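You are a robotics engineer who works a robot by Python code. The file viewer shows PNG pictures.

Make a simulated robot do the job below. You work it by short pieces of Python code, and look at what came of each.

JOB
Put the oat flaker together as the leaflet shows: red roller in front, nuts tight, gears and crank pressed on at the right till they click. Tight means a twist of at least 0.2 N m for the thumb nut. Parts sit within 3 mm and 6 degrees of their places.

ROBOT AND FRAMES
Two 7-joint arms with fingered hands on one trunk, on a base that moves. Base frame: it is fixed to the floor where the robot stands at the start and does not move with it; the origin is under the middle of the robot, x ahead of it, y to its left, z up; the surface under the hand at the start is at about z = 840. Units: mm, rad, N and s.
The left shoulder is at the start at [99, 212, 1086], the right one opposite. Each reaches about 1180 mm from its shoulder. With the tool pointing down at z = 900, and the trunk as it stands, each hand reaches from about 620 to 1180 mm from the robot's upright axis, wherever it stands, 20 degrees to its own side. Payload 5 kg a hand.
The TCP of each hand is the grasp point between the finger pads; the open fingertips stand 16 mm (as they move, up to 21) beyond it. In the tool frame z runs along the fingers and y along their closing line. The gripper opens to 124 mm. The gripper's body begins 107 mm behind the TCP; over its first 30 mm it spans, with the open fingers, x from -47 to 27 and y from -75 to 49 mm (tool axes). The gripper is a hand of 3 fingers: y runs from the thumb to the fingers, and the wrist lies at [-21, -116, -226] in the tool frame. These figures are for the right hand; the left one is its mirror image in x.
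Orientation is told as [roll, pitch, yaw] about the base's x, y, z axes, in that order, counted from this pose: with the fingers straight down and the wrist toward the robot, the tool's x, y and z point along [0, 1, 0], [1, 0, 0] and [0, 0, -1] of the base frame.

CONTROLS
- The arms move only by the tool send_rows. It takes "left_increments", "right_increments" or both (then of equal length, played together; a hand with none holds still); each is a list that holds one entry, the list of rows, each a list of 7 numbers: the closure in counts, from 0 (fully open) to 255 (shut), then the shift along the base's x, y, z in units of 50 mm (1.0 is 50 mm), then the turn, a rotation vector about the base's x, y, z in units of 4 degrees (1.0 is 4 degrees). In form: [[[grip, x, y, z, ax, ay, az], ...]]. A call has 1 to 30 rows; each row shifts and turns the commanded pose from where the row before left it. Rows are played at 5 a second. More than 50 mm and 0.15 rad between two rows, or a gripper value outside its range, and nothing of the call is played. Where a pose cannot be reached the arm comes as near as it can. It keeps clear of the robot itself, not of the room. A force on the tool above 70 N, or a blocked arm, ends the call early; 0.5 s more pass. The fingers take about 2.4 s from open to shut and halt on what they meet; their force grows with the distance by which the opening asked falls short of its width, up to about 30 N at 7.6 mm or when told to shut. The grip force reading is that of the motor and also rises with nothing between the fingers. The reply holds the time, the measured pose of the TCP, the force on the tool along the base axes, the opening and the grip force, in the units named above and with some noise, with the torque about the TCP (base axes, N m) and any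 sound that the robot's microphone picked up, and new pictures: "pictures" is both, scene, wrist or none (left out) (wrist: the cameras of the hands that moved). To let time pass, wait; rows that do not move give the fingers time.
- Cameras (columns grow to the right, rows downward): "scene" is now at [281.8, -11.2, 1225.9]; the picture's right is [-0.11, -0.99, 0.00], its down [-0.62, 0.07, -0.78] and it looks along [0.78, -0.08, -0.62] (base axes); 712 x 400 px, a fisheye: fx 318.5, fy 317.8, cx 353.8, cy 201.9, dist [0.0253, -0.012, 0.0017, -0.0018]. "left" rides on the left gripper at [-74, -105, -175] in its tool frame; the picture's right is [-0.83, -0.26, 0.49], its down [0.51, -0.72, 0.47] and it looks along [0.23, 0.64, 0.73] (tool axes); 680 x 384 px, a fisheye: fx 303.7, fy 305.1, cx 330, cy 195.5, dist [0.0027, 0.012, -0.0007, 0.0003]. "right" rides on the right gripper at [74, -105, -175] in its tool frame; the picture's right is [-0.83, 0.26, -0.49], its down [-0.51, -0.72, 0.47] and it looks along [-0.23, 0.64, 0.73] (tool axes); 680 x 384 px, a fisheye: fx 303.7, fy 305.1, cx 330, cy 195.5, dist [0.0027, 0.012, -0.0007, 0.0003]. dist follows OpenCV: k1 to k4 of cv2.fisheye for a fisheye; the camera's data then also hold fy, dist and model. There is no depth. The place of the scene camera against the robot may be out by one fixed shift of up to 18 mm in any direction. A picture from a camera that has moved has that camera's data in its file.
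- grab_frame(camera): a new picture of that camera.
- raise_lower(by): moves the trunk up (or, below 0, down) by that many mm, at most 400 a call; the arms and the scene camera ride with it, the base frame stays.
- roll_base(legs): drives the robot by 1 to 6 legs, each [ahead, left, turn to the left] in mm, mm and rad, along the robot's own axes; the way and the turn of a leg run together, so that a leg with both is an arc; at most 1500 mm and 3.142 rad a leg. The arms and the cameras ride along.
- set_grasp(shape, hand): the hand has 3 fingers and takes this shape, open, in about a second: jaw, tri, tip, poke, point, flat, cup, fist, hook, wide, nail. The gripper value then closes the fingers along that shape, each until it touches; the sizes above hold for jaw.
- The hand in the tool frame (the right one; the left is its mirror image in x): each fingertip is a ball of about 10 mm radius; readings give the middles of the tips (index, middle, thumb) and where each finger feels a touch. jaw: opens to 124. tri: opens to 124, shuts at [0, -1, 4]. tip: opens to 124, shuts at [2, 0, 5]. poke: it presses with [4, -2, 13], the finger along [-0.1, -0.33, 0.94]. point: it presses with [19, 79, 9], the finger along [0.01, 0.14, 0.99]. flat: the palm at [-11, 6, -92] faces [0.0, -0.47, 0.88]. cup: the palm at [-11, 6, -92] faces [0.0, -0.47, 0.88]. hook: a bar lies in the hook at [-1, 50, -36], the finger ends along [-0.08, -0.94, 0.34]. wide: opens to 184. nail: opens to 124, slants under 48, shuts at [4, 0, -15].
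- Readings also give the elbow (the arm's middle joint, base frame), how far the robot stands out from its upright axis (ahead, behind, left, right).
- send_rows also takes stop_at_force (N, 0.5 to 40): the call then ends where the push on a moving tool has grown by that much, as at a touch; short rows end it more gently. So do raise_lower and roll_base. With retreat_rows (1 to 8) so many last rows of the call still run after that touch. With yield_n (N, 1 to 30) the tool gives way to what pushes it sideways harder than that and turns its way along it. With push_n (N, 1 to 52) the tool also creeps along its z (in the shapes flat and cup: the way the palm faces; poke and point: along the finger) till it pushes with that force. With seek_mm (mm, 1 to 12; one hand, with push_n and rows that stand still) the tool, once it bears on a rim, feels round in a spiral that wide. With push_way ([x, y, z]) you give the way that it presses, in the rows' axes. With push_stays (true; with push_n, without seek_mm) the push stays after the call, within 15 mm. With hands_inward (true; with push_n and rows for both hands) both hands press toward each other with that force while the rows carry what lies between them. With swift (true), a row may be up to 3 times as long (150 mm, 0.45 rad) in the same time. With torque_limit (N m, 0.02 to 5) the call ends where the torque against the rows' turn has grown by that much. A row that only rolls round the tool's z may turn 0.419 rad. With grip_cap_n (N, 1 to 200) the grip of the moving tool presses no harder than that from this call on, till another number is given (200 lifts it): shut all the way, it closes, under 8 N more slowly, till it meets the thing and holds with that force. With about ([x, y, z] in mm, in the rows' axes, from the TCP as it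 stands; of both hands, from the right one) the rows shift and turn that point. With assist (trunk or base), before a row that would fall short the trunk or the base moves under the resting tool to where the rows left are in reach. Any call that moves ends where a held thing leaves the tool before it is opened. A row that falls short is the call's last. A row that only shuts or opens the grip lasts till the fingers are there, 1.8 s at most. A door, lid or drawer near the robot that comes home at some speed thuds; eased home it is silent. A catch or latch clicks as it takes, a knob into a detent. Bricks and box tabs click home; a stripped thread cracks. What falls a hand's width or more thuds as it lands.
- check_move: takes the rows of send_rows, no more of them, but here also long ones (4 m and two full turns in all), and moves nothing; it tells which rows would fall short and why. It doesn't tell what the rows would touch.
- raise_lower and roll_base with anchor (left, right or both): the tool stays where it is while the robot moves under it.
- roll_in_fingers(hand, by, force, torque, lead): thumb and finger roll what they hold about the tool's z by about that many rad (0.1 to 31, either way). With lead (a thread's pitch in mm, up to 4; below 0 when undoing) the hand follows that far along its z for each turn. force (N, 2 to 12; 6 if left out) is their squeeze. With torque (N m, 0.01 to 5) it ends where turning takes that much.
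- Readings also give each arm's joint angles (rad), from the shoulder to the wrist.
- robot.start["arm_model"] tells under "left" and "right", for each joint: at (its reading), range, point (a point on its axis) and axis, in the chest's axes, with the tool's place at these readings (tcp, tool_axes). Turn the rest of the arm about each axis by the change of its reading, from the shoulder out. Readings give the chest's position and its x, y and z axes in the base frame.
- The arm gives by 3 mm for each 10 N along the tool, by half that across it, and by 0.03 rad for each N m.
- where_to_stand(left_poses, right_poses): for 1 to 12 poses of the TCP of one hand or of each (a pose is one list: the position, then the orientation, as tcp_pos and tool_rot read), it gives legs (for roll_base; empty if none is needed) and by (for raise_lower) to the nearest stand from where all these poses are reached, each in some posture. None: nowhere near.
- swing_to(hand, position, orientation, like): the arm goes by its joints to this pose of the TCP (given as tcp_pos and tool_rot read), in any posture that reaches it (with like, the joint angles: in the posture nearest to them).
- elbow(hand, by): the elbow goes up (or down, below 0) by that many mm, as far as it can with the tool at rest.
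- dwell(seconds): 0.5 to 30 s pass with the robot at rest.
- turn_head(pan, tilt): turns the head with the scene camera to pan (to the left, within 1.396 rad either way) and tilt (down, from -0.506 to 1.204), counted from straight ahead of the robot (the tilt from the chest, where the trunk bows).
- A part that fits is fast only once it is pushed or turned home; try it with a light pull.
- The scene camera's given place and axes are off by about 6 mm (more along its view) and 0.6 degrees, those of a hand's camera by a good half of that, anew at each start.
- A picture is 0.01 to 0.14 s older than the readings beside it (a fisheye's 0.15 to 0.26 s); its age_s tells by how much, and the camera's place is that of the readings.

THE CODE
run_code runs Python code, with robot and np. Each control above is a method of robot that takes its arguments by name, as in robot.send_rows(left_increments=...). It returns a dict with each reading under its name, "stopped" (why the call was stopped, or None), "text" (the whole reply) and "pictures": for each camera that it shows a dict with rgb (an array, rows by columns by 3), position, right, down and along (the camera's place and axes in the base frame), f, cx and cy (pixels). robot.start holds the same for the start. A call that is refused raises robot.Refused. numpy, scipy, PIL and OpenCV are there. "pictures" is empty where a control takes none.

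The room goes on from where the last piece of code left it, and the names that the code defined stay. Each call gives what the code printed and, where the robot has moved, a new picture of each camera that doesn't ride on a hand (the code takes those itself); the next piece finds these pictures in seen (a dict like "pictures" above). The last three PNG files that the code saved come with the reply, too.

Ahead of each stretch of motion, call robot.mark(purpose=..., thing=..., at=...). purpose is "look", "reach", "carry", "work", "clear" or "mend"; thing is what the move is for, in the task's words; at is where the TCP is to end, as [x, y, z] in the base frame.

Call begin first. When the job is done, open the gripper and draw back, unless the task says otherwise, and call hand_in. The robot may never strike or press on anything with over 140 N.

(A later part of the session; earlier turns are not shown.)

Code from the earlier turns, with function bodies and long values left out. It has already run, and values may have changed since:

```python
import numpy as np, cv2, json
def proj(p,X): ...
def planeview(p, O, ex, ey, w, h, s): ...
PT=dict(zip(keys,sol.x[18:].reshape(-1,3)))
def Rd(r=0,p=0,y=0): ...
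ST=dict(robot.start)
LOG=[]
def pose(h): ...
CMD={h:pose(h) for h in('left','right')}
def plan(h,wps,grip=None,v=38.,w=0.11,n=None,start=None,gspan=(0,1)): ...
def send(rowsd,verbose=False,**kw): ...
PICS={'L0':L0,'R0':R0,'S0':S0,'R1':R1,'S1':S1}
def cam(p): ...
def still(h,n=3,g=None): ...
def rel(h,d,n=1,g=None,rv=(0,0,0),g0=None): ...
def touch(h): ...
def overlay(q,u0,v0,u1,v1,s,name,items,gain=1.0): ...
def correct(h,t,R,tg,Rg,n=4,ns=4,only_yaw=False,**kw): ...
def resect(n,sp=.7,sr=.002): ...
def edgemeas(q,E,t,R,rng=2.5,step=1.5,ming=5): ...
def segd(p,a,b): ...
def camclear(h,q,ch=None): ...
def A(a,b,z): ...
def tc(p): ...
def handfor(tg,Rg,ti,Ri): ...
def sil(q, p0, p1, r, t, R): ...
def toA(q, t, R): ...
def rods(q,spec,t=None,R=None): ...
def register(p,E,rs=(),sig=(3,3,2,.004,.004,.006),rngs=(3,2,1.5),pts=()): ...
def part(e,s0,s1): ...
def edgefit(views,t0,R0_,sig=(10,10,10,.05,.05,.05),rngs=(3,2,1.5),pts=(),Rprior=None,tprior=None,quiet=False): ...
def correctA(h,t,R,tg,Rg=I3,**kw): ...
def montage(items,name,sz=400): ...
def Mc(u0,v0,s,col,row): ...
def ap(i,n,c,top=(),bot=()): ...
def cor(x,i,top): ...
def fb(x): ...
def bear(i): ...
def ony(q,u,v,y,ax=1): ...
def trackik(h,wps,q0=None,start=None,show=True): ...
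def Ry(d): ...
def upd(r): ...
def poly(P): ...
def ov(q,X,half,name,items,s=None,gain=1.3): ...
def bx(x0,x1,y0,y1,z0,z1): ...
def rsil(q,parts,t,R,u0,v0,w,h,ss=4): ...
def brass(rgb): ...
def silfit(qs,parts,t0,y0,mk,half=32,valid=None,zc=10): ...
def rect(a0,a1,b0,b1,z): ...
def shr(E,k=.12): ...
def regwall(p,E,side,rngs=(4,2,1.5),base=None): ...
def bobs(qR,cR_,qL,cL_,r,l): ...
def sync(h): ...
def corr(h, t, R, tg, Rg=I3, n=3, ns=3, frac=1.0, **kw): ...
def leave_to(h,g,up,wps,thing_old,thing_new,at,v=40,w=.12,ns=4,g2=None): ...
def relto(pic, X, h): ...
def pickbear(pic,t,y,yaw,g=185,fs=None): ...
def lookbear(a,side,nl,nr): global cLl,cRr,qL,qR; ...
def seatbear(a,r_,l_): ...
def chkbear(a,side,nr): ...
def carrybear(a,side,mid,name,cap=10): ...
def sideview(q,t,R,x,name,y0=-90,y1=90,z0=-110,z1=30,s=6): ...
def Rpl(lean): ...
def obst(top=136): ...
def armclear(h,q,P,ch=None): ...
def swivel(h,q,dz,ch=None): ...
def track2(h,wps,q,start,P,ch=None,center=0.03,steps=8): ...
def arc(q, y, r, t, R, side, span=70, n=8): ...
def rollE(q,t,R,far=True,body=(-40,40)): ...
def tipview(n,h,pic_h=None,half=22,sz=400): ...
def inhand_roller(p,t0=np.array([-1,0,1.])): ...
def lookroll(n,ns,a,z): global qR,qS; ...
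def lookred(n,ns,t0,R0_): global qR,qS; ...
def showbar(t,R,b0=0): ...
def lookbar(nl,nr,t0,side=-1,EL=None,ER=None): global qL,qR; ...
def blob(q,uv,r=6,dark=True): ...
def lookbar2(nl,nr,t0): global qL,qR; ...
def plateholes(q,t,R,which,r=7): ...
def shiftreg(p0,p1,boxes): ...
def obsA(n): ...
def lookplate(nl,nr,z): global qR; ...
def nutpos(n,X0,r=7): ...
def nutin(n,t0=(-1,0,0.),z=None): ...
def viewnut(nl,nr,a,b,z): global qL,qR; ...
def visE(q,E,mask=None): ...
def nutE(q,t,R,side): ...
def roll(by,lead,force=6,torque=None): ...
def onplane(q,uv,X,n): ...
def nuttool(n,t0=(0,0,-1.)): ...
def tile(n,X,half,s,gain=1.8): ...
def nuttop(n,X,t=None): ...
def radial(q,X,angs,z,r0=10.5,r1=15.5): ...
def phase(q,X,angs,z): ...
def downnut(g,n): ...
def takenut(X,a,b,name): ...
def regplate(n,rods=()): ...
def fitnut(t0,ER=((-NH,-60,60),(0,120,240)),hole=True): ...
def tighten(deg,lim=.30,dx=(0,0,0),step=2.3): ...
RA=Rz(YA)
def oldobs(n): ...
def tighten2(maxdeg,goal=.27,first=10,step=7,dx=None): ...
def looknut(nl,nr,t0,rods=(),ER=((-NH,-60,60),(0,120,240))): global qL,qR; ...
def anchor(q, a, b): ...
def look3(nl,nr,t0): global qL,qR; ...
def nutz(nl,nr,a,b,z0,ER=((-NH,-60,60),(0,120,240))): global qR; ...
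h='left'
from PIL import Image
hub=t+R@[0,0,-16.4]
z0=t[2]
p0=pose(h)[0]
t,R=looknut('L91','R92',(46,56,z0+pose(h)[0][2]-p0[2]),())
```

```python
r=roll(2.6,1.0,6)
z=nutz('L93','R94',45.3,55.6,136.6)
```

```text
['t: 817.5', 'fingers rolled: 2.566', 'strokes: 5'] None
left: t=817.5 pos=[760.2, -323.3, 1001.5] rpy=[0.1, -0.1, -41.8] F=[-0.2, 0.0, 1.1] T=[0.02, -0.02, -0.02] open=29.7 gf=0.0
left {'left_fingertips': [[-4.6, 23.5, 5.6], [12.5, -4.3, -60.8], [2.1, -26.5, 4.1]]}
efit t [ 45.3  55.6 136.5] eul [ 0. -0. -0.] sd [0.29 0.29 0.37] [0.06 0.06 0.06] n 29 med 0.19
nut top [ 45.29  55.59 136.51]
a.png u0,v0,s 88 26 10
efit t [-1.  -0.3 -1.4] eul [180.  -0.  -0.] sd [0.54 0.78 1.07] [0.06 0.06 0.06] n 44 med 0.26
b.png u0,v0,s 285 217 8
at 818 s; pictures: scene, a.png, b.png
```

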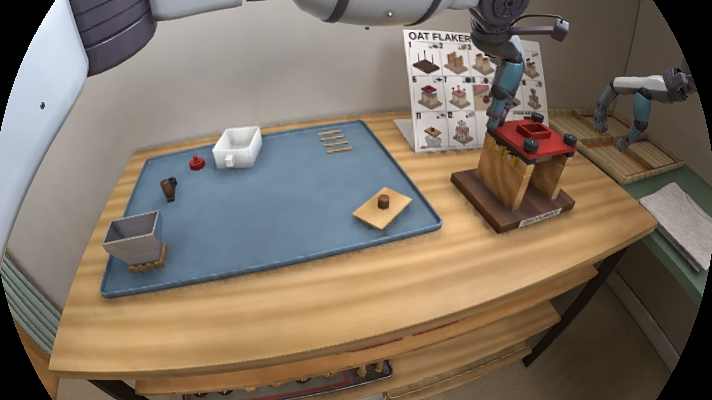

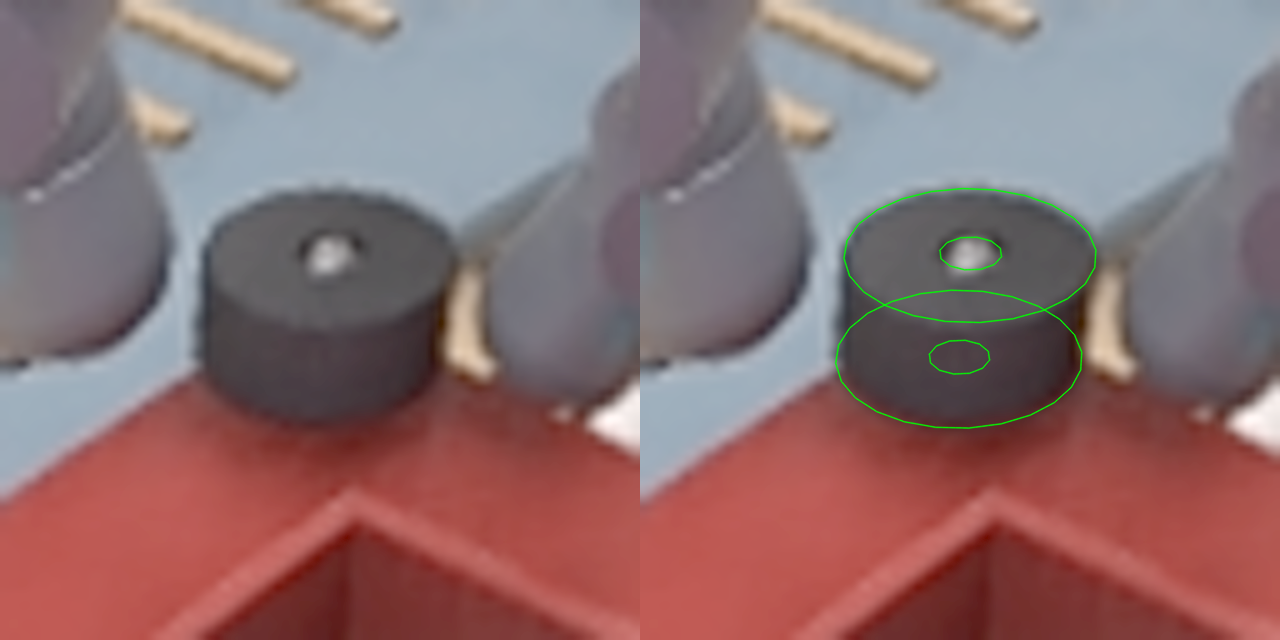

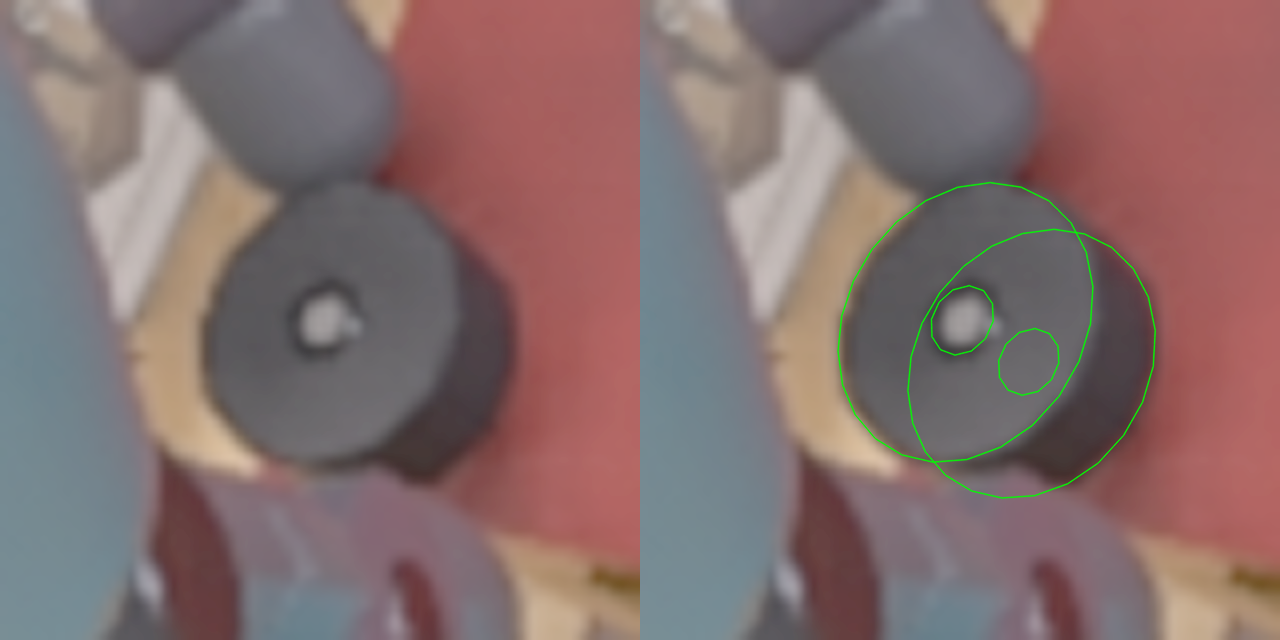

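```python
CMD[h]=sync(h);Rg=CMD[h][1]
r=tighten2(30,goal=.25,dx=Rg@[0,0,.3])
print(ST['left_joint angles'])
```

```text
>> ["left joints allow a turn about the tool's z of: [1.745, -1.745]"]
left: t=819.0 pos=[761.2, -323.8, 1001.5] rpy=[0.1, -0.2, -41.8] F=[0.3, -1.1, -0.5] T=[-0.06, -0.04, 0.05] open=11.9 gf=24.6
left {'left_fingertips': [[-6.3, 12.6, 5.7], [11.9, -5.6, -63.2], [3.0, -17.8, 3.3]], 'left_touch': [[-4.9, 10.4, 4.7], None, [1.4, -14.5, 2.6]]}
  >> ["left joints allow a turn about the tool's z of: [1.571, -1.92]"]
left: t=821.0 pos=[760.2, -323.6, 1002.4] rpy=[0.0, -0.5, -51.6] F=[-1.1, -2.6, 0.1] T=[-0.05, 0.02, 0.0] open=9.2 gf=25.0
  >> ["left joints allow a turn about the tool's z of: [1.396, -2.094]"]
left: t=822.6 pos=[760.7, -323.4, 1002.3] rpy=[0.1, -0.6, -58.7] F=[2.0, -3.1, 0.6] T=[-0.04, -0.04, 0.01] open=8.7 gf=24.9
  >> ["left joints allow a turn about the tool's z of: [1.396, -2.094]"]
left: t=824.1 pos=[760.7, -323.4, 1002.3] rpy=[0.2, -0.6, -65.6] F=[1.3, -3.4, 1.1] T=[-0.05, -0.01, 0.02] open=8.6 gf=25.0
  >> ["left joints allow a turn about the tool's z of: [1.222, -2.269]"]
left: t=825.6 pos=[760.7, -323.6, 1002.4] rpy=[0.2, -0.3, -72.9] F=[0.6, -2.8, 0.9] T=[-0.06, -0.05, -0.01] open=8.5 gf=25.1
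left {'left_fingertips': [[-3.2, 14.0, 5.8], [11.4, -3.4, -71.4], [4.0, -17.2, 3.0]], 'left_touch': [[-2.0, 10.4, 5.6], None, [2.7, -13.0, 3.3]]}
[2.403, 0.045, -1.546, 1.274, 1.775, -1.011, -0.042]
at 826 s; pictures: scene
```

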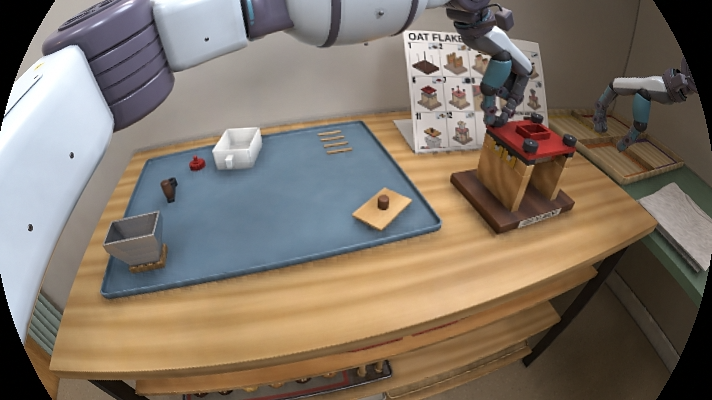

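```python
z=nutz('L94','R95',45.3,55.6,136.4)
for l in LOG[-12:]:
    print(str(l)[:300])
```

```text
efit t [ 45.3  55.6 136.3] eul [ 0. -0. -0.] sd [0.3  0.3  0.45] [0.06 0.06 0.06] n 23 med 0.13
nut top [ 45.3   55.58 136.34]
a.png u0,v0,s 88 26 10
efit t [-1.3 -0.3 -0.9] eul [180.   0.  -0.] sd [0.46 0.87 1.05] [0.06 0.06 0.06] n 31 med 0.15
b.png u0,v0,s 285 216 8
{'stopped': None, 'text': "t: 743.1\nleft_tcp_pos: [762.1, -324.6, 1020.1]\nleft_tool_rot: [0.001, -0.001, -0.731]\nleft_force: [0.1, 0.2, -0.9]\nleft_mean force: [0.12, -0.1, -0.32]\nleft_wrist_torque: [0.0, 0.0, 0.0]\nleft_opening: 19.2\nleft_finger_force: 8.0\nleft_shape: tip\nleft_fingertips: [[
{'stopped': None, 'text': "t: 744.2\nleft_tcp_pos: [759.4, -322.2, 1021.5]\nleft_tool_rot: [0.003, -0.002, -0.729]\nleft_force: [0.2, 0.2, -0.8]\nleft_mean force: [-0.41, -0.05, -0.17]\nleft_wrist_torque: [0.02, -0.04, -0.02]\nleft_opening: 19.2\nleft_finger_force: 8.1\nleft_shape: tip\nleft_fingert
{'stopped': "stopped in row 5 (left hand): the force on the tool changed by as much as was asked; the commanded pose now lies on the row's line, as far along as the tool got", 'text': "t: 745.8\nleft_tcp_pos: [757.4, -321.9, 1018.2]\nleft_tool_rot: [0.002, -0.002, -0.73]\nleft_force: [-0.4, -0.1, 0.
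{'stopped': None, 'text': "t: 746.6\nleft_tcp_pos: [760.0, -323.3, 1019.0]\nleft_tool_rot: [0.002, -0.002, -0.73]\nleft_force: [-0.5, -0.2, -0.6]\nleft_mean force: [-0.37, -0.25, 0.2]\nleft_wrist_torque: [-0.02, -0.02, 0.0]\nleft_opening: 19.2\nleft_finger_force: 7.9\nleft_shape: tip\nleft_fingertip
{'stopped': "stopped in row 11 (left hand): the force on the tool changed by as much as was asked; the commanded pose now lies on the row's line, as far along as the tool got", 'text': "t: 749.3\nleft_tcp_pos: [759.8, -322.3, 1004.9]\nleft_tool_rot: [0.002, -0.002, -0.73]\nleft_force: [0.0, 0.3, 0.7
{'stopped': None, 'text': 't: 804.7\nleft_tcp_pos: [760.1, -323.3, 1002.4]\nleft_tool_rot: [0.002, -0.002, -0.73]\nleft_force: [-0.2, -1.0, 0.2]\nleft_wrist_torque: [0.0, -0.01, 0.01]\nleft_opening: 28.6\nleft_finger_force: 0.0\nleft_shape: tip\nleft_fingertips: [[-4.1, 23.1, 5.9], [11.5, -2.9, -62.
{'stopped': None, 'text': 't: 817.5\nleft_tcp_pos: [760.2, -323.3, 1001.5]\nleft_tool_rot: [0.002, -0.002, -0.73]\nleft_force: [-0.2, 0.0, 1.1]\nleft_mean force: [0.23, -0.1, 0.07]\nleft_wrist_torque: [0.02, -0.02, -0.02]\nleft_opening: 29.7\nleft_finger_force: 0.0\nleft_shape: tip\nleft_fingertips:
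{'stopped': None, 'text': "t: 819.0\nleft_tcp_pos: [761.2, -323.8, 1001.5]\nleft_tool_rot: [0.001, -0.003, -0.729]\nleft_force: [0.3, -1.1, -0.5]\nleft_mean force: [0.25, -0.96, 0.44]\nleft_wrist_torque: [-0.06, -0.04, 0.05]\nleft_opening: 11.9\nleft_finger_force: 24.6\nleft_shape: tip\nleft_fingert
{'stopped': None, 'text': "t: 821.0\nleft_tcp_pos: [760.2, -323.6, 1002.4]\nleft_tool_rot: [0.0, -0.008, -0.901]\nleft_force: [-1.1, -2.6, 0.1]\nleft_wrist_torque: [-0.05, 0.02, 0.0]\nleft_opening: 9.2\nleft_finger_force: 25.0\nleft_shape: tip\nleft_fingertips: [[-3.2, 14.0, 5.8], [11.4, -3.4, -71.4
{'stopped': None, 'text': "t: 822.6\nleft_tcp_pos: [760.7, -323.4, 1002.3]\nleft_tool_rot: [0.001, -0.01, -1.024]\nleft_force: [2.0, -3.1, 0.6]\nleft_wrist_torque: [-0.04, -0.04, 0.01]\nleft_opening: 8.7\nleft_finger_force: 24.9\nleft_shape: tip\nleft_fingertips: [[-3.2, 14.0, 5.8], [11.4, -3.4, -71
{'stopped': None, 'text': "t: 824.1\nleft_tcp_pos: [760.7, -323.4, 1002.3]\nleft_tool_rot: [0.003, -0.011, -1.145]\nleft_force: [1.3, -3.4, 1.1]\nleft_wrist_torque: [-0.05, -0.01, 0.02]\nleft_opening: 8.6\nleft_finger_force: 25.0\nleft_shape: tip\nleft_fingertips: [[-3.2, 14.0, 5.8], [11.4, -3.4, -7
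{'stopped': None, 'text': "t: 825.6\nleft_tcp_pos: [760.7, -323.6, 1002.4]\nleft_tool_rot: [0.003, -0.005, -1.273]\nleft_force: [0.6, -2.8, 0.9]\nleft_wrist_torque: [-0.06, -0.05, -0.01]\nleft_opening: 8.5\nleft_finger_force: 25.1\nleft_shape: tip\nleft_fingertips: [[-3.2, 14.0, 5.8], [11.4, -3.4, -
at 826 s; pictures: a.png, b.png
```

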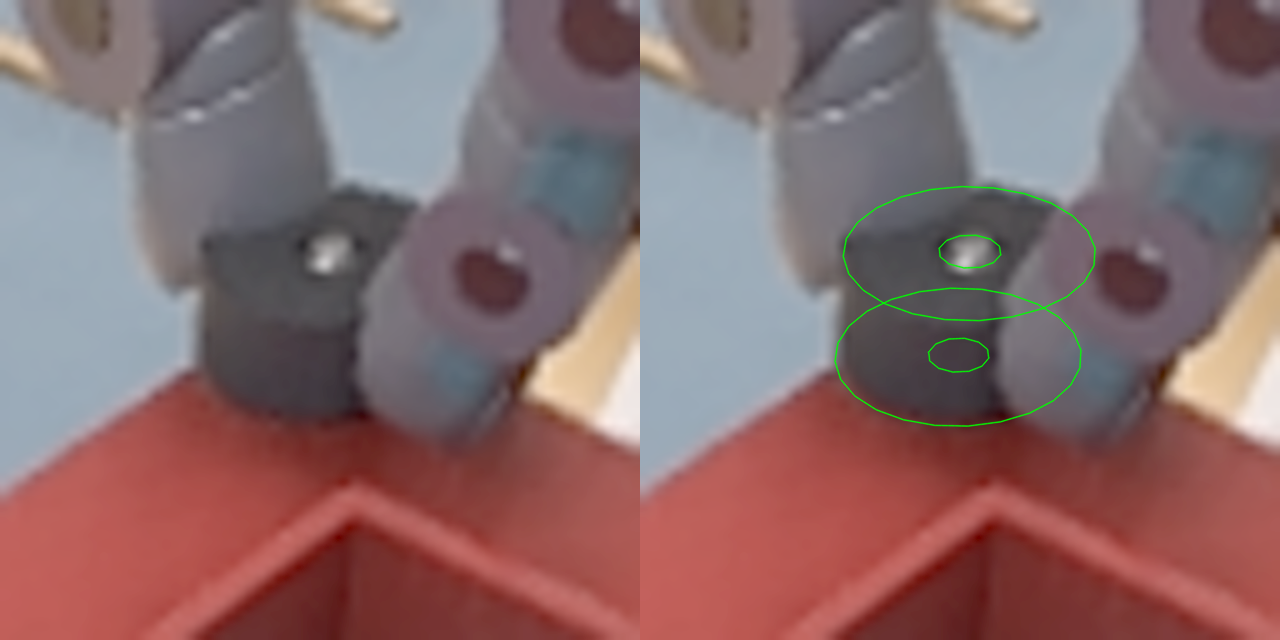

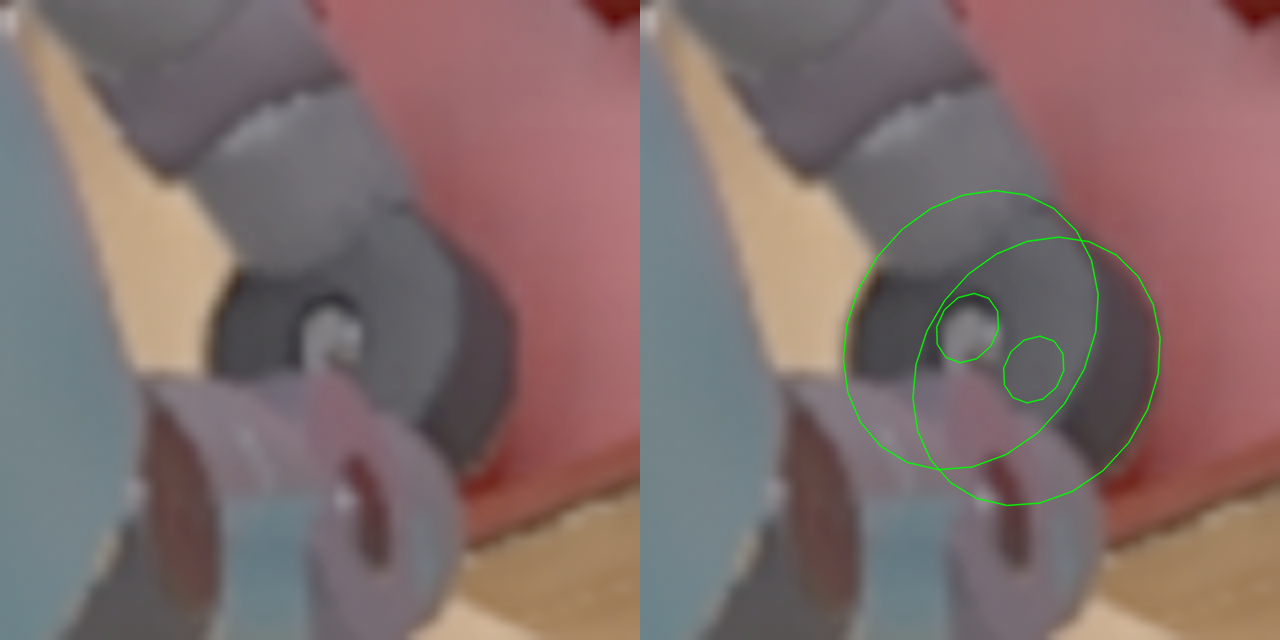

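```python
r=send({h:still(h,1,184)},grip_cap_n=8)
r=send({h:plan(h,[(CMD[h][0],Rd(0,0,-42))],w=.12)+still(h,2)})
print(nuttool('L95'))
r=roll(2.0,1.0,6)
z=nutz('L96','R96',45.3,55.6,136.2)
```

```text
>> ["left joints allow a turn about the tool's z of: [1.222, -2.269]"]
left: t=828.2 pos=[760.7, -323.4, 1002.3] rpy=[0.2, -0.3, -72.8] F=[-0.4, -0.8, 0.6] T=[0.0, -0.03, -0.01] open=34.9 gf=0.0
  >> ["left joints allow a turn about the tool's z of: [1.745, -1.745]"]
left: t=830.1 pos=[760.2, -323.0, 1001.8] rpy=[-0.3, -0.1, -42.1] F=[-0.1, 0.7, -0.5] T=[0.0, 0.02, -0.01] open=34.9 gf=0.1
efit t [-1.4 -0.9 -1.6] eul [180.  -0.   0.] sd [0.49 0.76 1.06] [0.06 0.06 0.06] n 45 med 0.25
b.png u0,v0,s 285 217 8
[-1.43754955 -0.93055856 -1.64609243]
['t: 843.2', 'fingers rolled: 1.85', 'strokes: 5', 'stopped: it turns too hard, or the strokes slip, at about 0.16 N m'] it turns too hard, or the strokes slip, at about 0.16 N m
left: t=843.2 pos=[760.4, -323.5, 1002.9] rpy=[-0.2, -0.1, -42.1] F=[-0.4, 0.1, -0.3] T=[0.02, 0.01, 0.01] open=30.3 gf=0.2
left {'left_fingertips': [[-5.1, 22.8, 4.1], [13.3, -4.3, -61.3], [2.9, -27.1, 1.9]]}
efit t [ 45.3  55.6 136.5] eul [ 0. -0. -0.] sd [0.29 0.29 0.37] [0.06 0.06 0.06] n 29 med 0.19
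nut top [ 45.29  55.6  136.48]
a.png u0,v0,s 88 26 10
efit t [-2.2 -1.7 -1.1] eul [180.  -0.   0.] sd [0.47 0.73 1.03] [0.06 0.06 0.06] n 46 med 0.23
b.png u0,v0,s 287 218 8
at 843 s; pictures: scene, a.png, b.png
```

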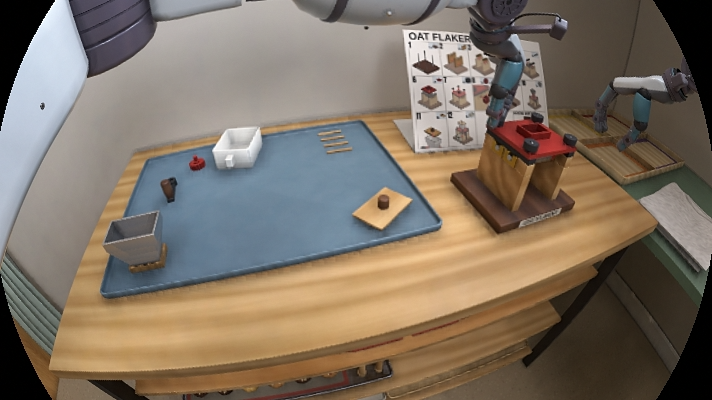

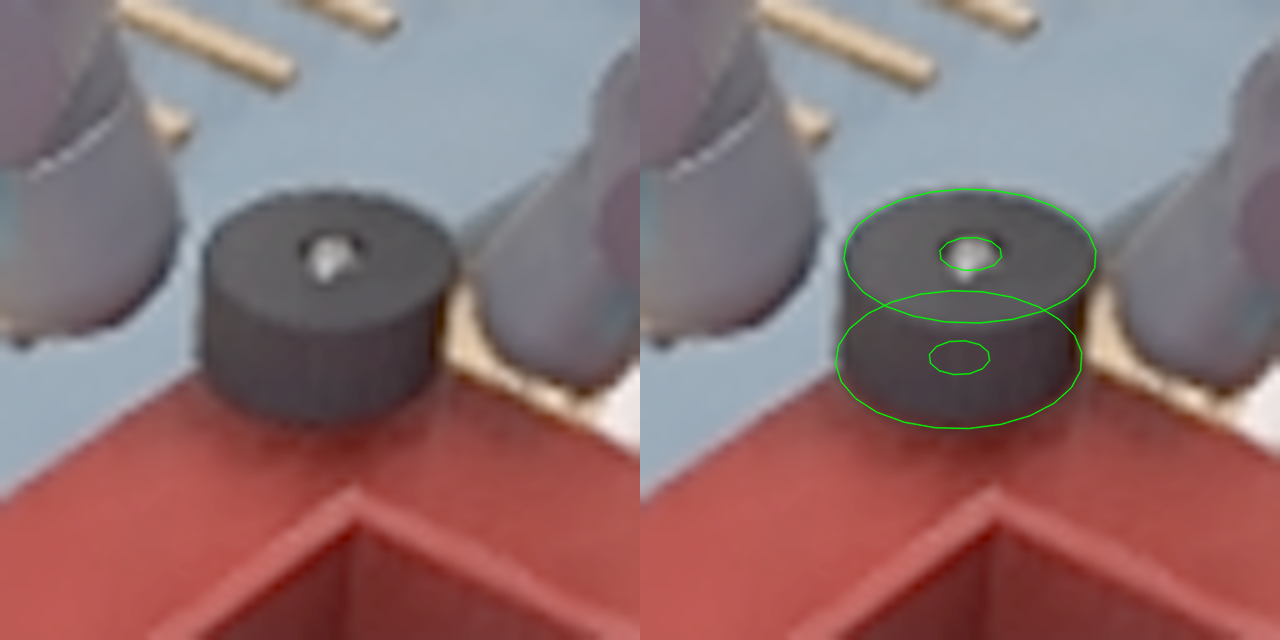

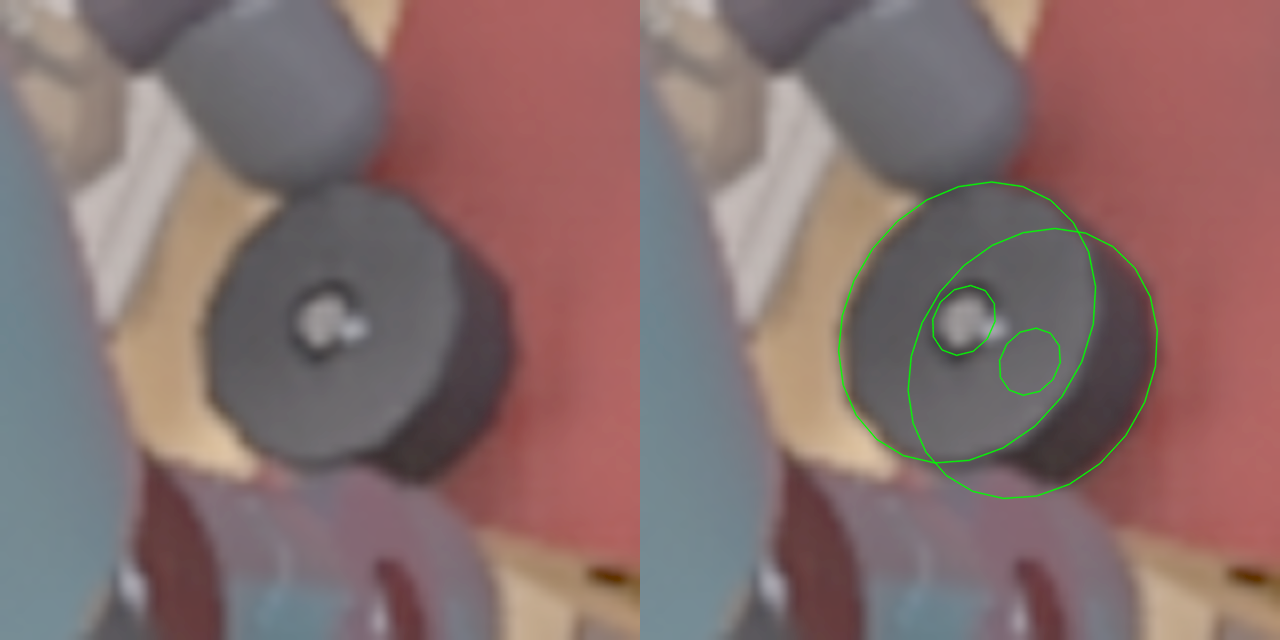

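```python
CMD[h]=sync(h);Rg=CMD[h][1]
r=tighten2(34,goal=.255,first=12,step=6,dx=Rg@[-.3,-.3,1.3])
print(ST['left_joint angles'])
```

```text
>> ["left joints allow a turn about the tool's z of: [1.745, -1.745]"]
left: t=845.3 pos=[761.0, -323.8, 1001.8] rpy=[-0.2, -0.1, -42.0] F=[0.0, 1.4, 0.2] T=[-0.02, -0.05, 0.07] open=18.5 gf=25.0
left {'left_fingertips': [[-2.5, 16.7, 5.2], [12.4, -5.5, -69.5], [-0.1, -21.3, 2.5]], 'left_touch': [[-1.1, 11.1, 5.3], None, [-0.1, -13.8, 3.2]]}
  >> ["left joints allow a turn about the tool's z of: [1.571, -1.92]"]
left: t=847.4 pos=[760.7, -322.8, 1001.2] rpy=[0.2, -0.3, -53.7] F=[2.6, 2.0, 0.3] T=[-0.03, -0.01, 0.22] open=18.4 gf=24.6
  >> ["left joints allow a turn about the tool's z of: [1.396, -2.094]"]
left: t=848.6 pos=[760.4, -323.1, 1001.0] rpy=[0.2, -0.4, -59.8] F=[2.5, 1.9, 0.9] T=[-0.03, -0.04, 0.23] open=18.8 gf=25.1
  >> ["left joints allow a turn about the tool's z of: [1.396, -2.094]"]
left: t=849.7 pos=[760.7, -324.1, 1003.0] rpy=[0.2, -0.1, -65.5] F=[2.2, 1.9, 0.1] T=[-0.04, -0.07, 0.27] open=19.4 gf=24.9
left {'left_fingertips': [[-2.2, 17.6, 4.9], [11.5, -3.0, -71.3], [-1.7, -21.2, 3.1]], 'left_touch': [[-2.5, 12.1, 5.0], None, [-0.1, -13.8, 3.3]]}
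[2.429, 0.051, -1.585, 1.312, 1.7, -0.984, 0.145]
at 850 s; pictures: scene
```

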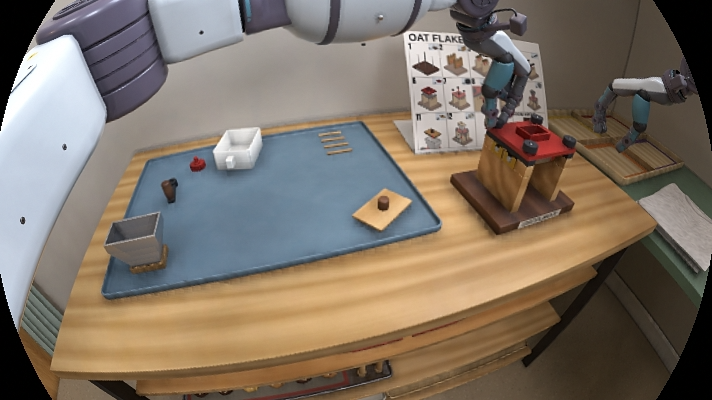

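```python
rr=robot.grab_frame(camera='left');print([k for k in rr.keys()])
print(sorted(PICS.keys()))
```

```text
['stopped', 'text', 'taken', 'pictures']
['L0', 'L1', 'L10', 'L11', 'L12', 'L13', 'L14', 'L15', 'L16', 'L17', 'L18', 'L19', 'L1b', 'L2', 'L20', 'L21', 'L22', 'L23', 'L24', 'L25', 'L26', 'L27', 'L28', 'L29', 'L3', 'L30', 'L31', 'L32', 'L33', 'L34', 'L35', 'L36', 'L37', 'L38', 'L39', 'L4', 'L40', 'L41', 'L42', 'L43', 'L44', 'L45', 'L46', 'L47', 'L48', 'L49', 'L5', 'L50', 'L51', 'L52', 'L53', 'L54', 'L55', 'L56', 'L57', 'L58', 'L59', 'L6', 'L60', 'L61', 'L62', 'L63', 'L64', 'L65', 'L66', 'L67', 'L68', 'L69', 'L7', 'L70', 'L71', 'L72', 'L73', 'L74', 'L75', 'L76', 'L77', 'L78', 'L79', 'L8', 'L80', 'L81', 'L82', 'L83', 'L84', 'L85', 'L86', 'L87', 'L88', 'L89', 'L9', 'L90', 'L91', 'L92', 'L93', 'L94', 'L95', 'L96', 'R0', 'R1', 'R10', 'R11', 'R12', 'R13', 'R14', 'R15', 'R16', 'R17', 'R18', 'R19', 'R2', 'R20', 'R21', 'R22', 'R23', 'R24', 'R25', 'R26', 'R27', 'R28', 'R29', 'R3', 'R30', 'R31', 'R32', 'R33', 'R34', 'R35', 'R36', 'R37', 'R38', 'R39', 'R4', 'R40', 'R41', 'R42', 'R43', 'R44', 'R45', 'R46', 'R47', 'R48', 'R49', 'R5', 'R50', 'R51', 'R52', 'R53', 'R54', 'R55', 'R56', 'R57', 'R58', 'R59', 'R6', 'R60', 'R61', 'R62', 'R63', 'R64', 'R65', 'R66', 'R67', 'R68', 'R69', 'R7', 'R70', 'R71', 'R72', 'R73', 'R74', 'R75', 'R76', 'R77', 'R78', 'R79', 'R8', 'R80', 'R81', 'R82', 'R83', 'R84', 'R85', 'R86', 'R87', 'R88', 'R89', 'R9', 'R90', 'R91', 'R92', 'R93', 'R94', 'R95', 'R96', 'S0', 'S1', 'S10', 'S11', 'S12', 'S13', 'S14', 'S15', 'S16', 'S17', 'S18', 'S19', 'S2', 'S20', 'S3', 'S4', 'S5', 'S6', 'S7', 'S8', 'S9', '_t']
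at 850 s; pictures: none, as the robot has not moved
```

```python
r=upd(robot.dwell(seconds=.5));print(ST['left_wrist_torque'],ST.get('left_mean force'))
# rank pictures by resolution on the leaflet's centre
TL,TR,BL,BR=[PT[k] for k in('lfTL','lfTR','lfBL','lfBR')]
def lp(u,v):return (1-v)*((1-u)*TL+u*TR)+v*((1-u)*BL+u*BR)
res=[]
for n in PICS:
    if n=='_t':continue
    try:q=cam(n)
    except Exception as e:continue
    a=proj(q,lp(.6,.55));b=proj(q,lp(.62,.55));c=proj(q,lp(.6,.58))
    H,W=q['rgb'].shape[:2]
    if 20<a[0]<W-20 and 20<a[1]<H-20 and (lp(.6,.55)-q['position'])@q['along']>0:
        res.append((abs(np.cross(np.array(b)-a,np.array(c)-a)),n,np.round(a)))
res.sort(reverse=True);print([(round(x),n,tuple(a)) for x,n,a in res[:40]])
```

```text
[-0.03, -0.04, 0.3] [2.86, 2.2, -0.2]
[(52, 'R43', (np.float64(109.0), np.float64(362.0))), (50, 'R46', (np.float64(120.0), np.float64(361.0))), (47, 'L55', (np.float64(188.0), np.float64(321.0))), (45, 'L51', (np.float64(266.0), np.float64(147.0))), (44, 'L54', (np.float64(194.0), np.float64(280.0))), (44, 'L49', (np.float64(199.0), np.float64(264.0))), (44, 'L50', (np.float64(278.0), np.float64(150.0))), (44, 'L48', (np.float64(199.0), np.float64(264.0))), (43, 'L56', (np.float64(228.0), np.float64(196.0))), (43, 'L57', (np.float64(207.0), np.float64(243.0))), (43, 'L53', (np.float64(214.0), np.float64(222.0))), (43, 'L52', (np.float64(214.0), np.float64(222.0))), (43, 'L14', (np.float64(174.0), np.float64(281.0))), (43, 'L47', (np.float64(205.0), np.float64(267.0))), (42, 'R1', (np.float64(208.0), np.float64(206.0))), (42, 'L15', (np.float64(174.0), np.float64(287.0))), (41, 'L46', (np.float64(207.0), np.float64(269.0))), (40, 'L34', (np.float64(167.0), np.float64(299.0))), (39, 'L19', (np.float64(157.0), np.float64(292.0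))), (38, 'L33', (np.float64(177.0), np.float64(303.0))), (38, 'L18', (np.float64(159.0), np.float64(294.0))), (38, 'L32', (np.float64(179.0), np.float64(302.0))), (38, 'R47', (np.float64(127.0), np.float64(358.0))), (37, 'L20', (np.float64(164.0), np.float64(300.0))), (37, 'L31', (np.float64(192.0), np.float64(304.0))), (33, 'R12', (np.float64(308.0), np.float64(78.0))), (33, 'R22', (np.float64(308.0), np.float64(78.0))), (33, 'R13', (np.float64(308.0), np.float64(78.0))), (33, 'R16', (np.float64(308.0), np.float64(78.0))), (33, 'R9', (np.float64(308.0), np.float64(78.0))), (33, 'R8', (np.float64(308.0), np.float64(78.0))), (33, 'L93', (np.float64(266.0), np.float64(120.0))), (33, 'R27', (np.float64(308.0), np.float64(78.0))), (33, 'R24', (np.float64(308.0), np.float64(78.0))), (33, 'R23', (np.float64(308.0), np.float64(78.0))), (33, 'R19', (np.float64(308.0), np.float64(78.0))), (33, 'R15', (np.float64(309.0), np.float64(77.0))), (33, 'R21', (np.float64(309.0), np.float64(77.0))), (33, 'R26', (np.float64(309.0), np.float64(77.0))), (33, 'L95', (np.float64(266.0), np.float64(120.0)))]
at 850 s; pictures: scene
```

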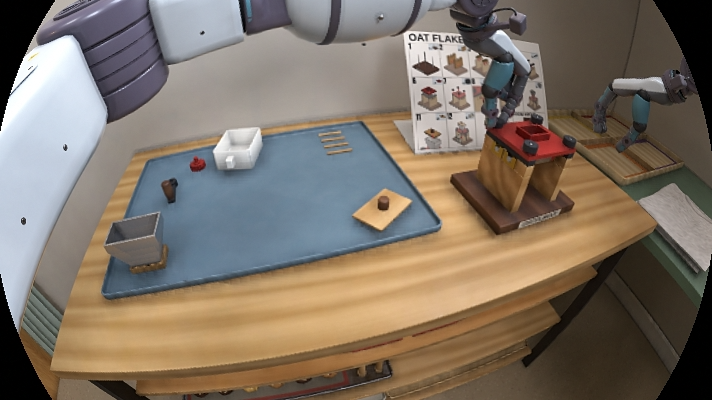

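```python
ex=(TR-TL)/np.linalg.norm(TR-TL);ey=(BL-TL);ey=ey-ex*(ey@ex);ey/=np.linalg.norm(ey)
ims=[planeview(cam(n),TL+ey*110,ex,ey,420,195,3.6) for n in('R1','R8')]
Image.fromarray(np.clip(np.vstack(ims)*1.3,0,255).astype(np.uint8)).save('a.png')
def tile(names,X,half,s,gain=1.3):
    out=[]
    for n in names:
        q=cam(n);u,v=proj(q,np.array(X,float));u0=int(u-half);v0=int(v-half)
        im=np.zeros((2*half,2*half,3),np.uint8);src=q['rgb'][max(v0,0):v0+2*half,max(u0,0):u0+2*half];im[max(-v0,0):max(-v0,0)+src.shape[0],max(-u0,0):max(-u0,0)+src.shape[1]]=src
        im=np.clip(cv2.resize(im,None,fx=s,fy=s,interpolation=cv2.INTER_CUBIC)*float(gain),0,255).astype(np.uint8);cv2.putText(im,n,(5,20),0,.6,(255,255,0),1);out.append(im)
    return out
def best(X,k=12):
    res=[]
    for n in PICS:
        if n=='_t':continue
        q=cam(n);a=proj(q,np.array(X,float));H,W=q['rgb'].shape[:2];d=np.array(X)-q['position']
        if 20<a[0]<W-20 and 20<a[1]<H-20 and d@q['along']>0:res.append((round(np.linalg.norm(d)),n,np.round(d/np.linalg.norm(d),2).tolist()))
    res.sort();return res[:k]
for k in('rgtop','wg','crhub'):print(k,best(PT[k],16))
```

```text
rgtop [(209, 'L26', [0.63, 0.03, -0.78]), (215, 'L2', [0.24, 0.05, -0.97]), (215, 'L85', [0.61, -0.28, -0.74]), (216, 'L3', [0.25, 0.05, -0.97]), (219, 'L84', [0.61, -0.28, -0.74]), (232, 'L86', [0.57, -0.27, -0.78]), (257, 'L83', [0.53, -0.23, -0.82]), (267, 'L75', [0.79, -0.18, -0.59]), (269, 'L25', [0.49, 0.02, -0.87]), (277, 'L12', [0.69, 0.42, -0.59]), (277, 'L13', [0.69, 0.42, -0.59]), (310, 'L1b', [0.2, 0.03, -0.98]), (310, 'L74', [0.69, -0.13, -0.71]), (311, 'L1', [0.2, 0.03, -0.98]), (338, 'L11', [0.65, 0.28, -0.71]), (338, 'L22', [0.1, 0.87, -0.48])]
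wg [(282, 'L59', [0.37, 0.7, -0.61]), (329, 'L58', [0.35, 0.6, -0.71]), (359, 'R5', [0.51, 0.58, -0.63]), (361, 'R4', [0.51, 0.58, -0.63]), (431, 'R3', [0.43, 0.49, -0.76]), (434, 'L0', [0.39, 0.29, -0.88]), (479, 'L17', [-0.47, 0.8, -0.37]), (509, 'L16', [-0.45, 0.75, -0.48]), (645, 'S20', [0.63, 0.55, -0.55]), (646, 'S14', [0.63, 0.55, -0.55]), (646, 'S15', [0.63, 0.55, -0.55]), (647, 'S11', [0.63, 0.55, -0.55]), (648, 'S12', [0.63, 0.55, -0.55]), (648, 'S13', [0.63, 0.55, -0.55]), (648, 'S8', [0.63, 0.55, -0.55]), (649, 'S16', [0.63, 0.55, -0.55])]
crhub [(187, 'L85', [0.34, -0.09, -0.93]), (191, 'L84', [0.35, -0.09, -0.93]), (196, 'L26', [0.32, 0.25, -0.91]), (208, 'L86', [0.31, -0.09, -0.95]), (225, 'L75', [0.64, -0.01, -0.77]), (237, 'L83', [0.29, -0.06, -0.96]), (263, 'L25', [0.25, 0.19, -0.95]), (270, 'L12', [0.46, 0.59, -0.66]), (270, 'L13', [0.46, 0.59, -0.66]), (278, 'L74', [0.53, 0.02, -0.85]), (328, 'L11', [0.46, 0.42, -0.78]), (333, 'L10', [0.65, 0.52, -0.56]), (364, 'L59', [0.71, 0.52, -0.48]), (386, 'L9', [0.56, 0.44, -0.7]), (406, 'L58', [0.66, 0.47, -0.58]), (421, 'L17', [-0.17, 0.89, -0.43])]
at 850 s; pictures: a.png
```

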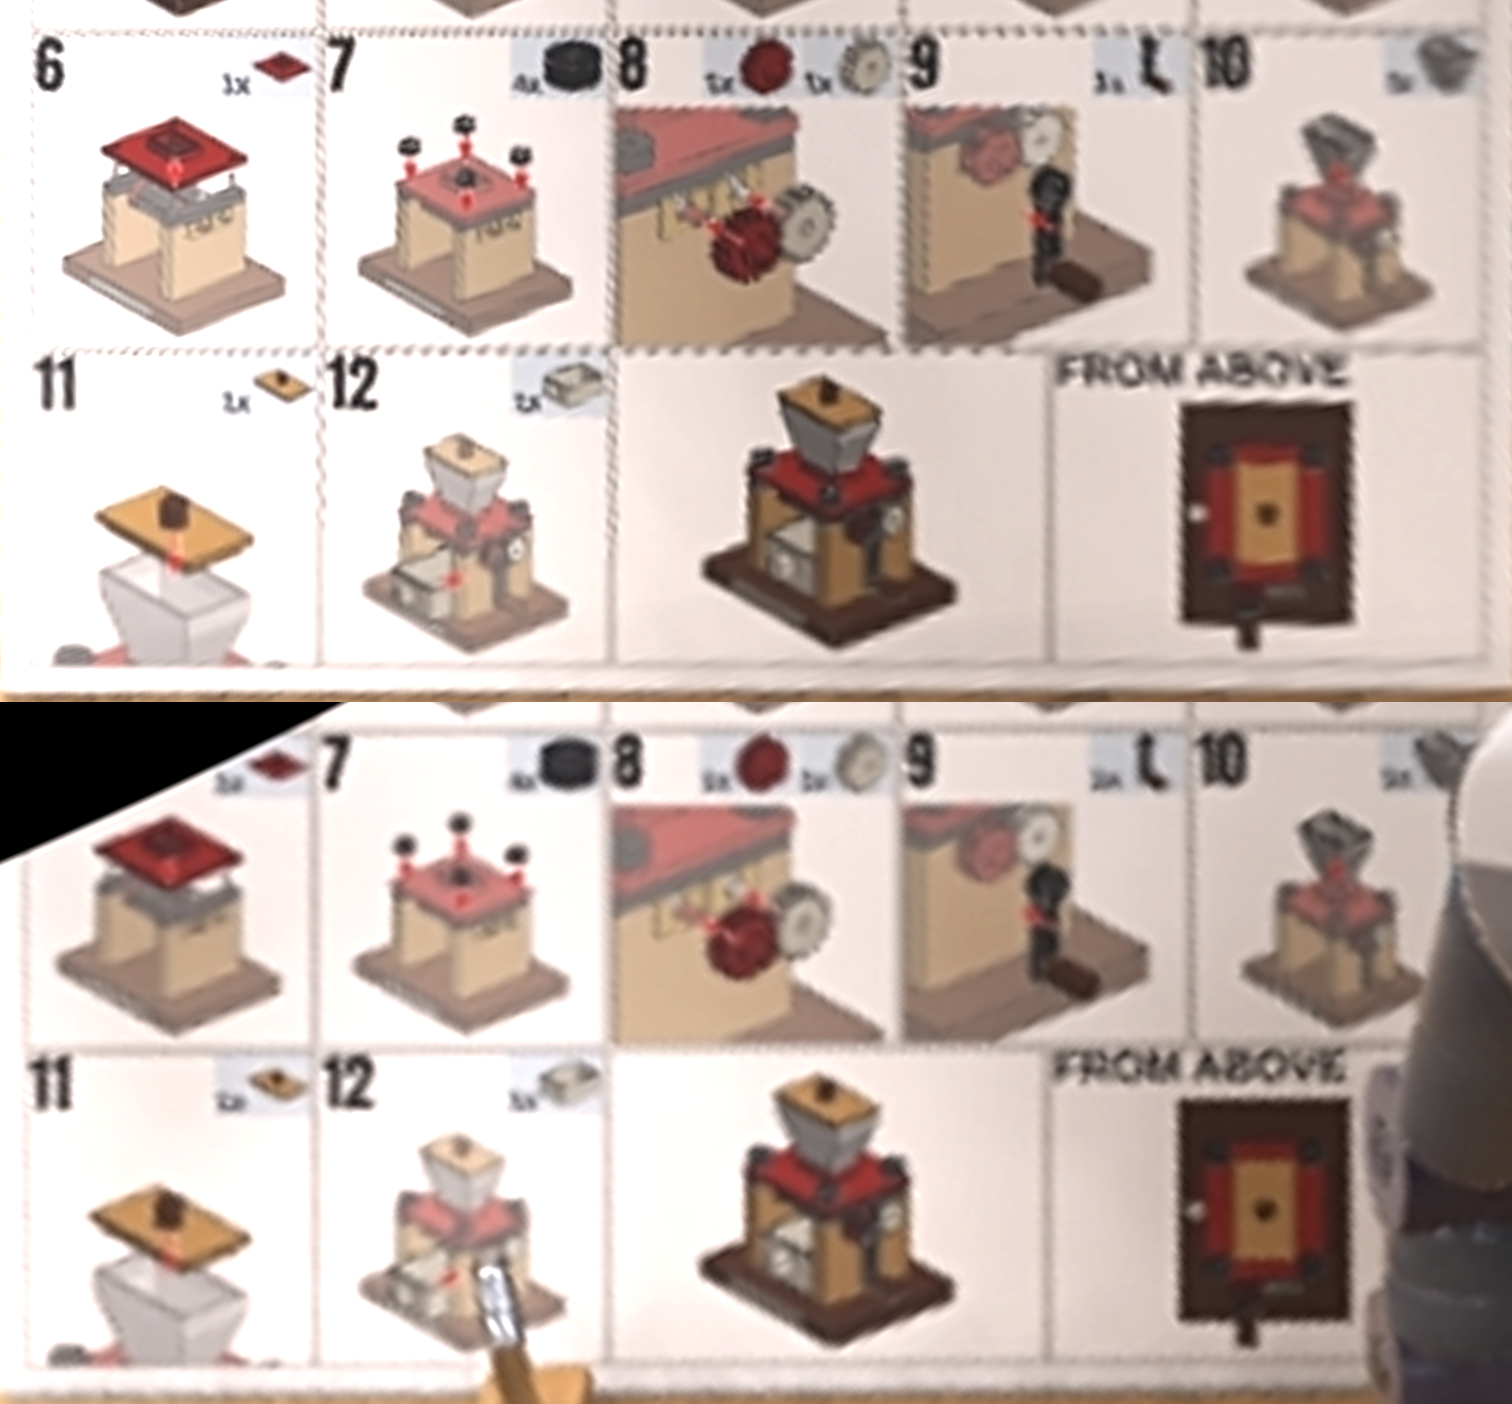

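```python
t1=tile(['L85','L2','L75','L12','L26','L22'],PT['rgtop']-[0,0,15],40,6,1.5)
Image.fromarray(np.vstack([np.hstack(t1[:3]),np.hstack(t1[3:])])).save('a.png')
t1=tile(['L59','L58','R5','R3','L0','L17'],PT['wg']-[0,0,8],30,8,1.1)
Image.fromarray(np.vstack([np.hstack(t1[:3]),np.hstack(t1[3:])])).save('b.png')
t1=tile(['L85','L75','L12','L26','L59','L17'],(PT['crhub']+PT['crknob'])/2-[0,0,8],80,3,1.6)
Image.fromarray(np.vstack([np.hstack(t1[:3]),np.hstack(t1[3:])])).save('c.png')
```

```text
at 850 s; pictures: a.png, b.png, c.png
```

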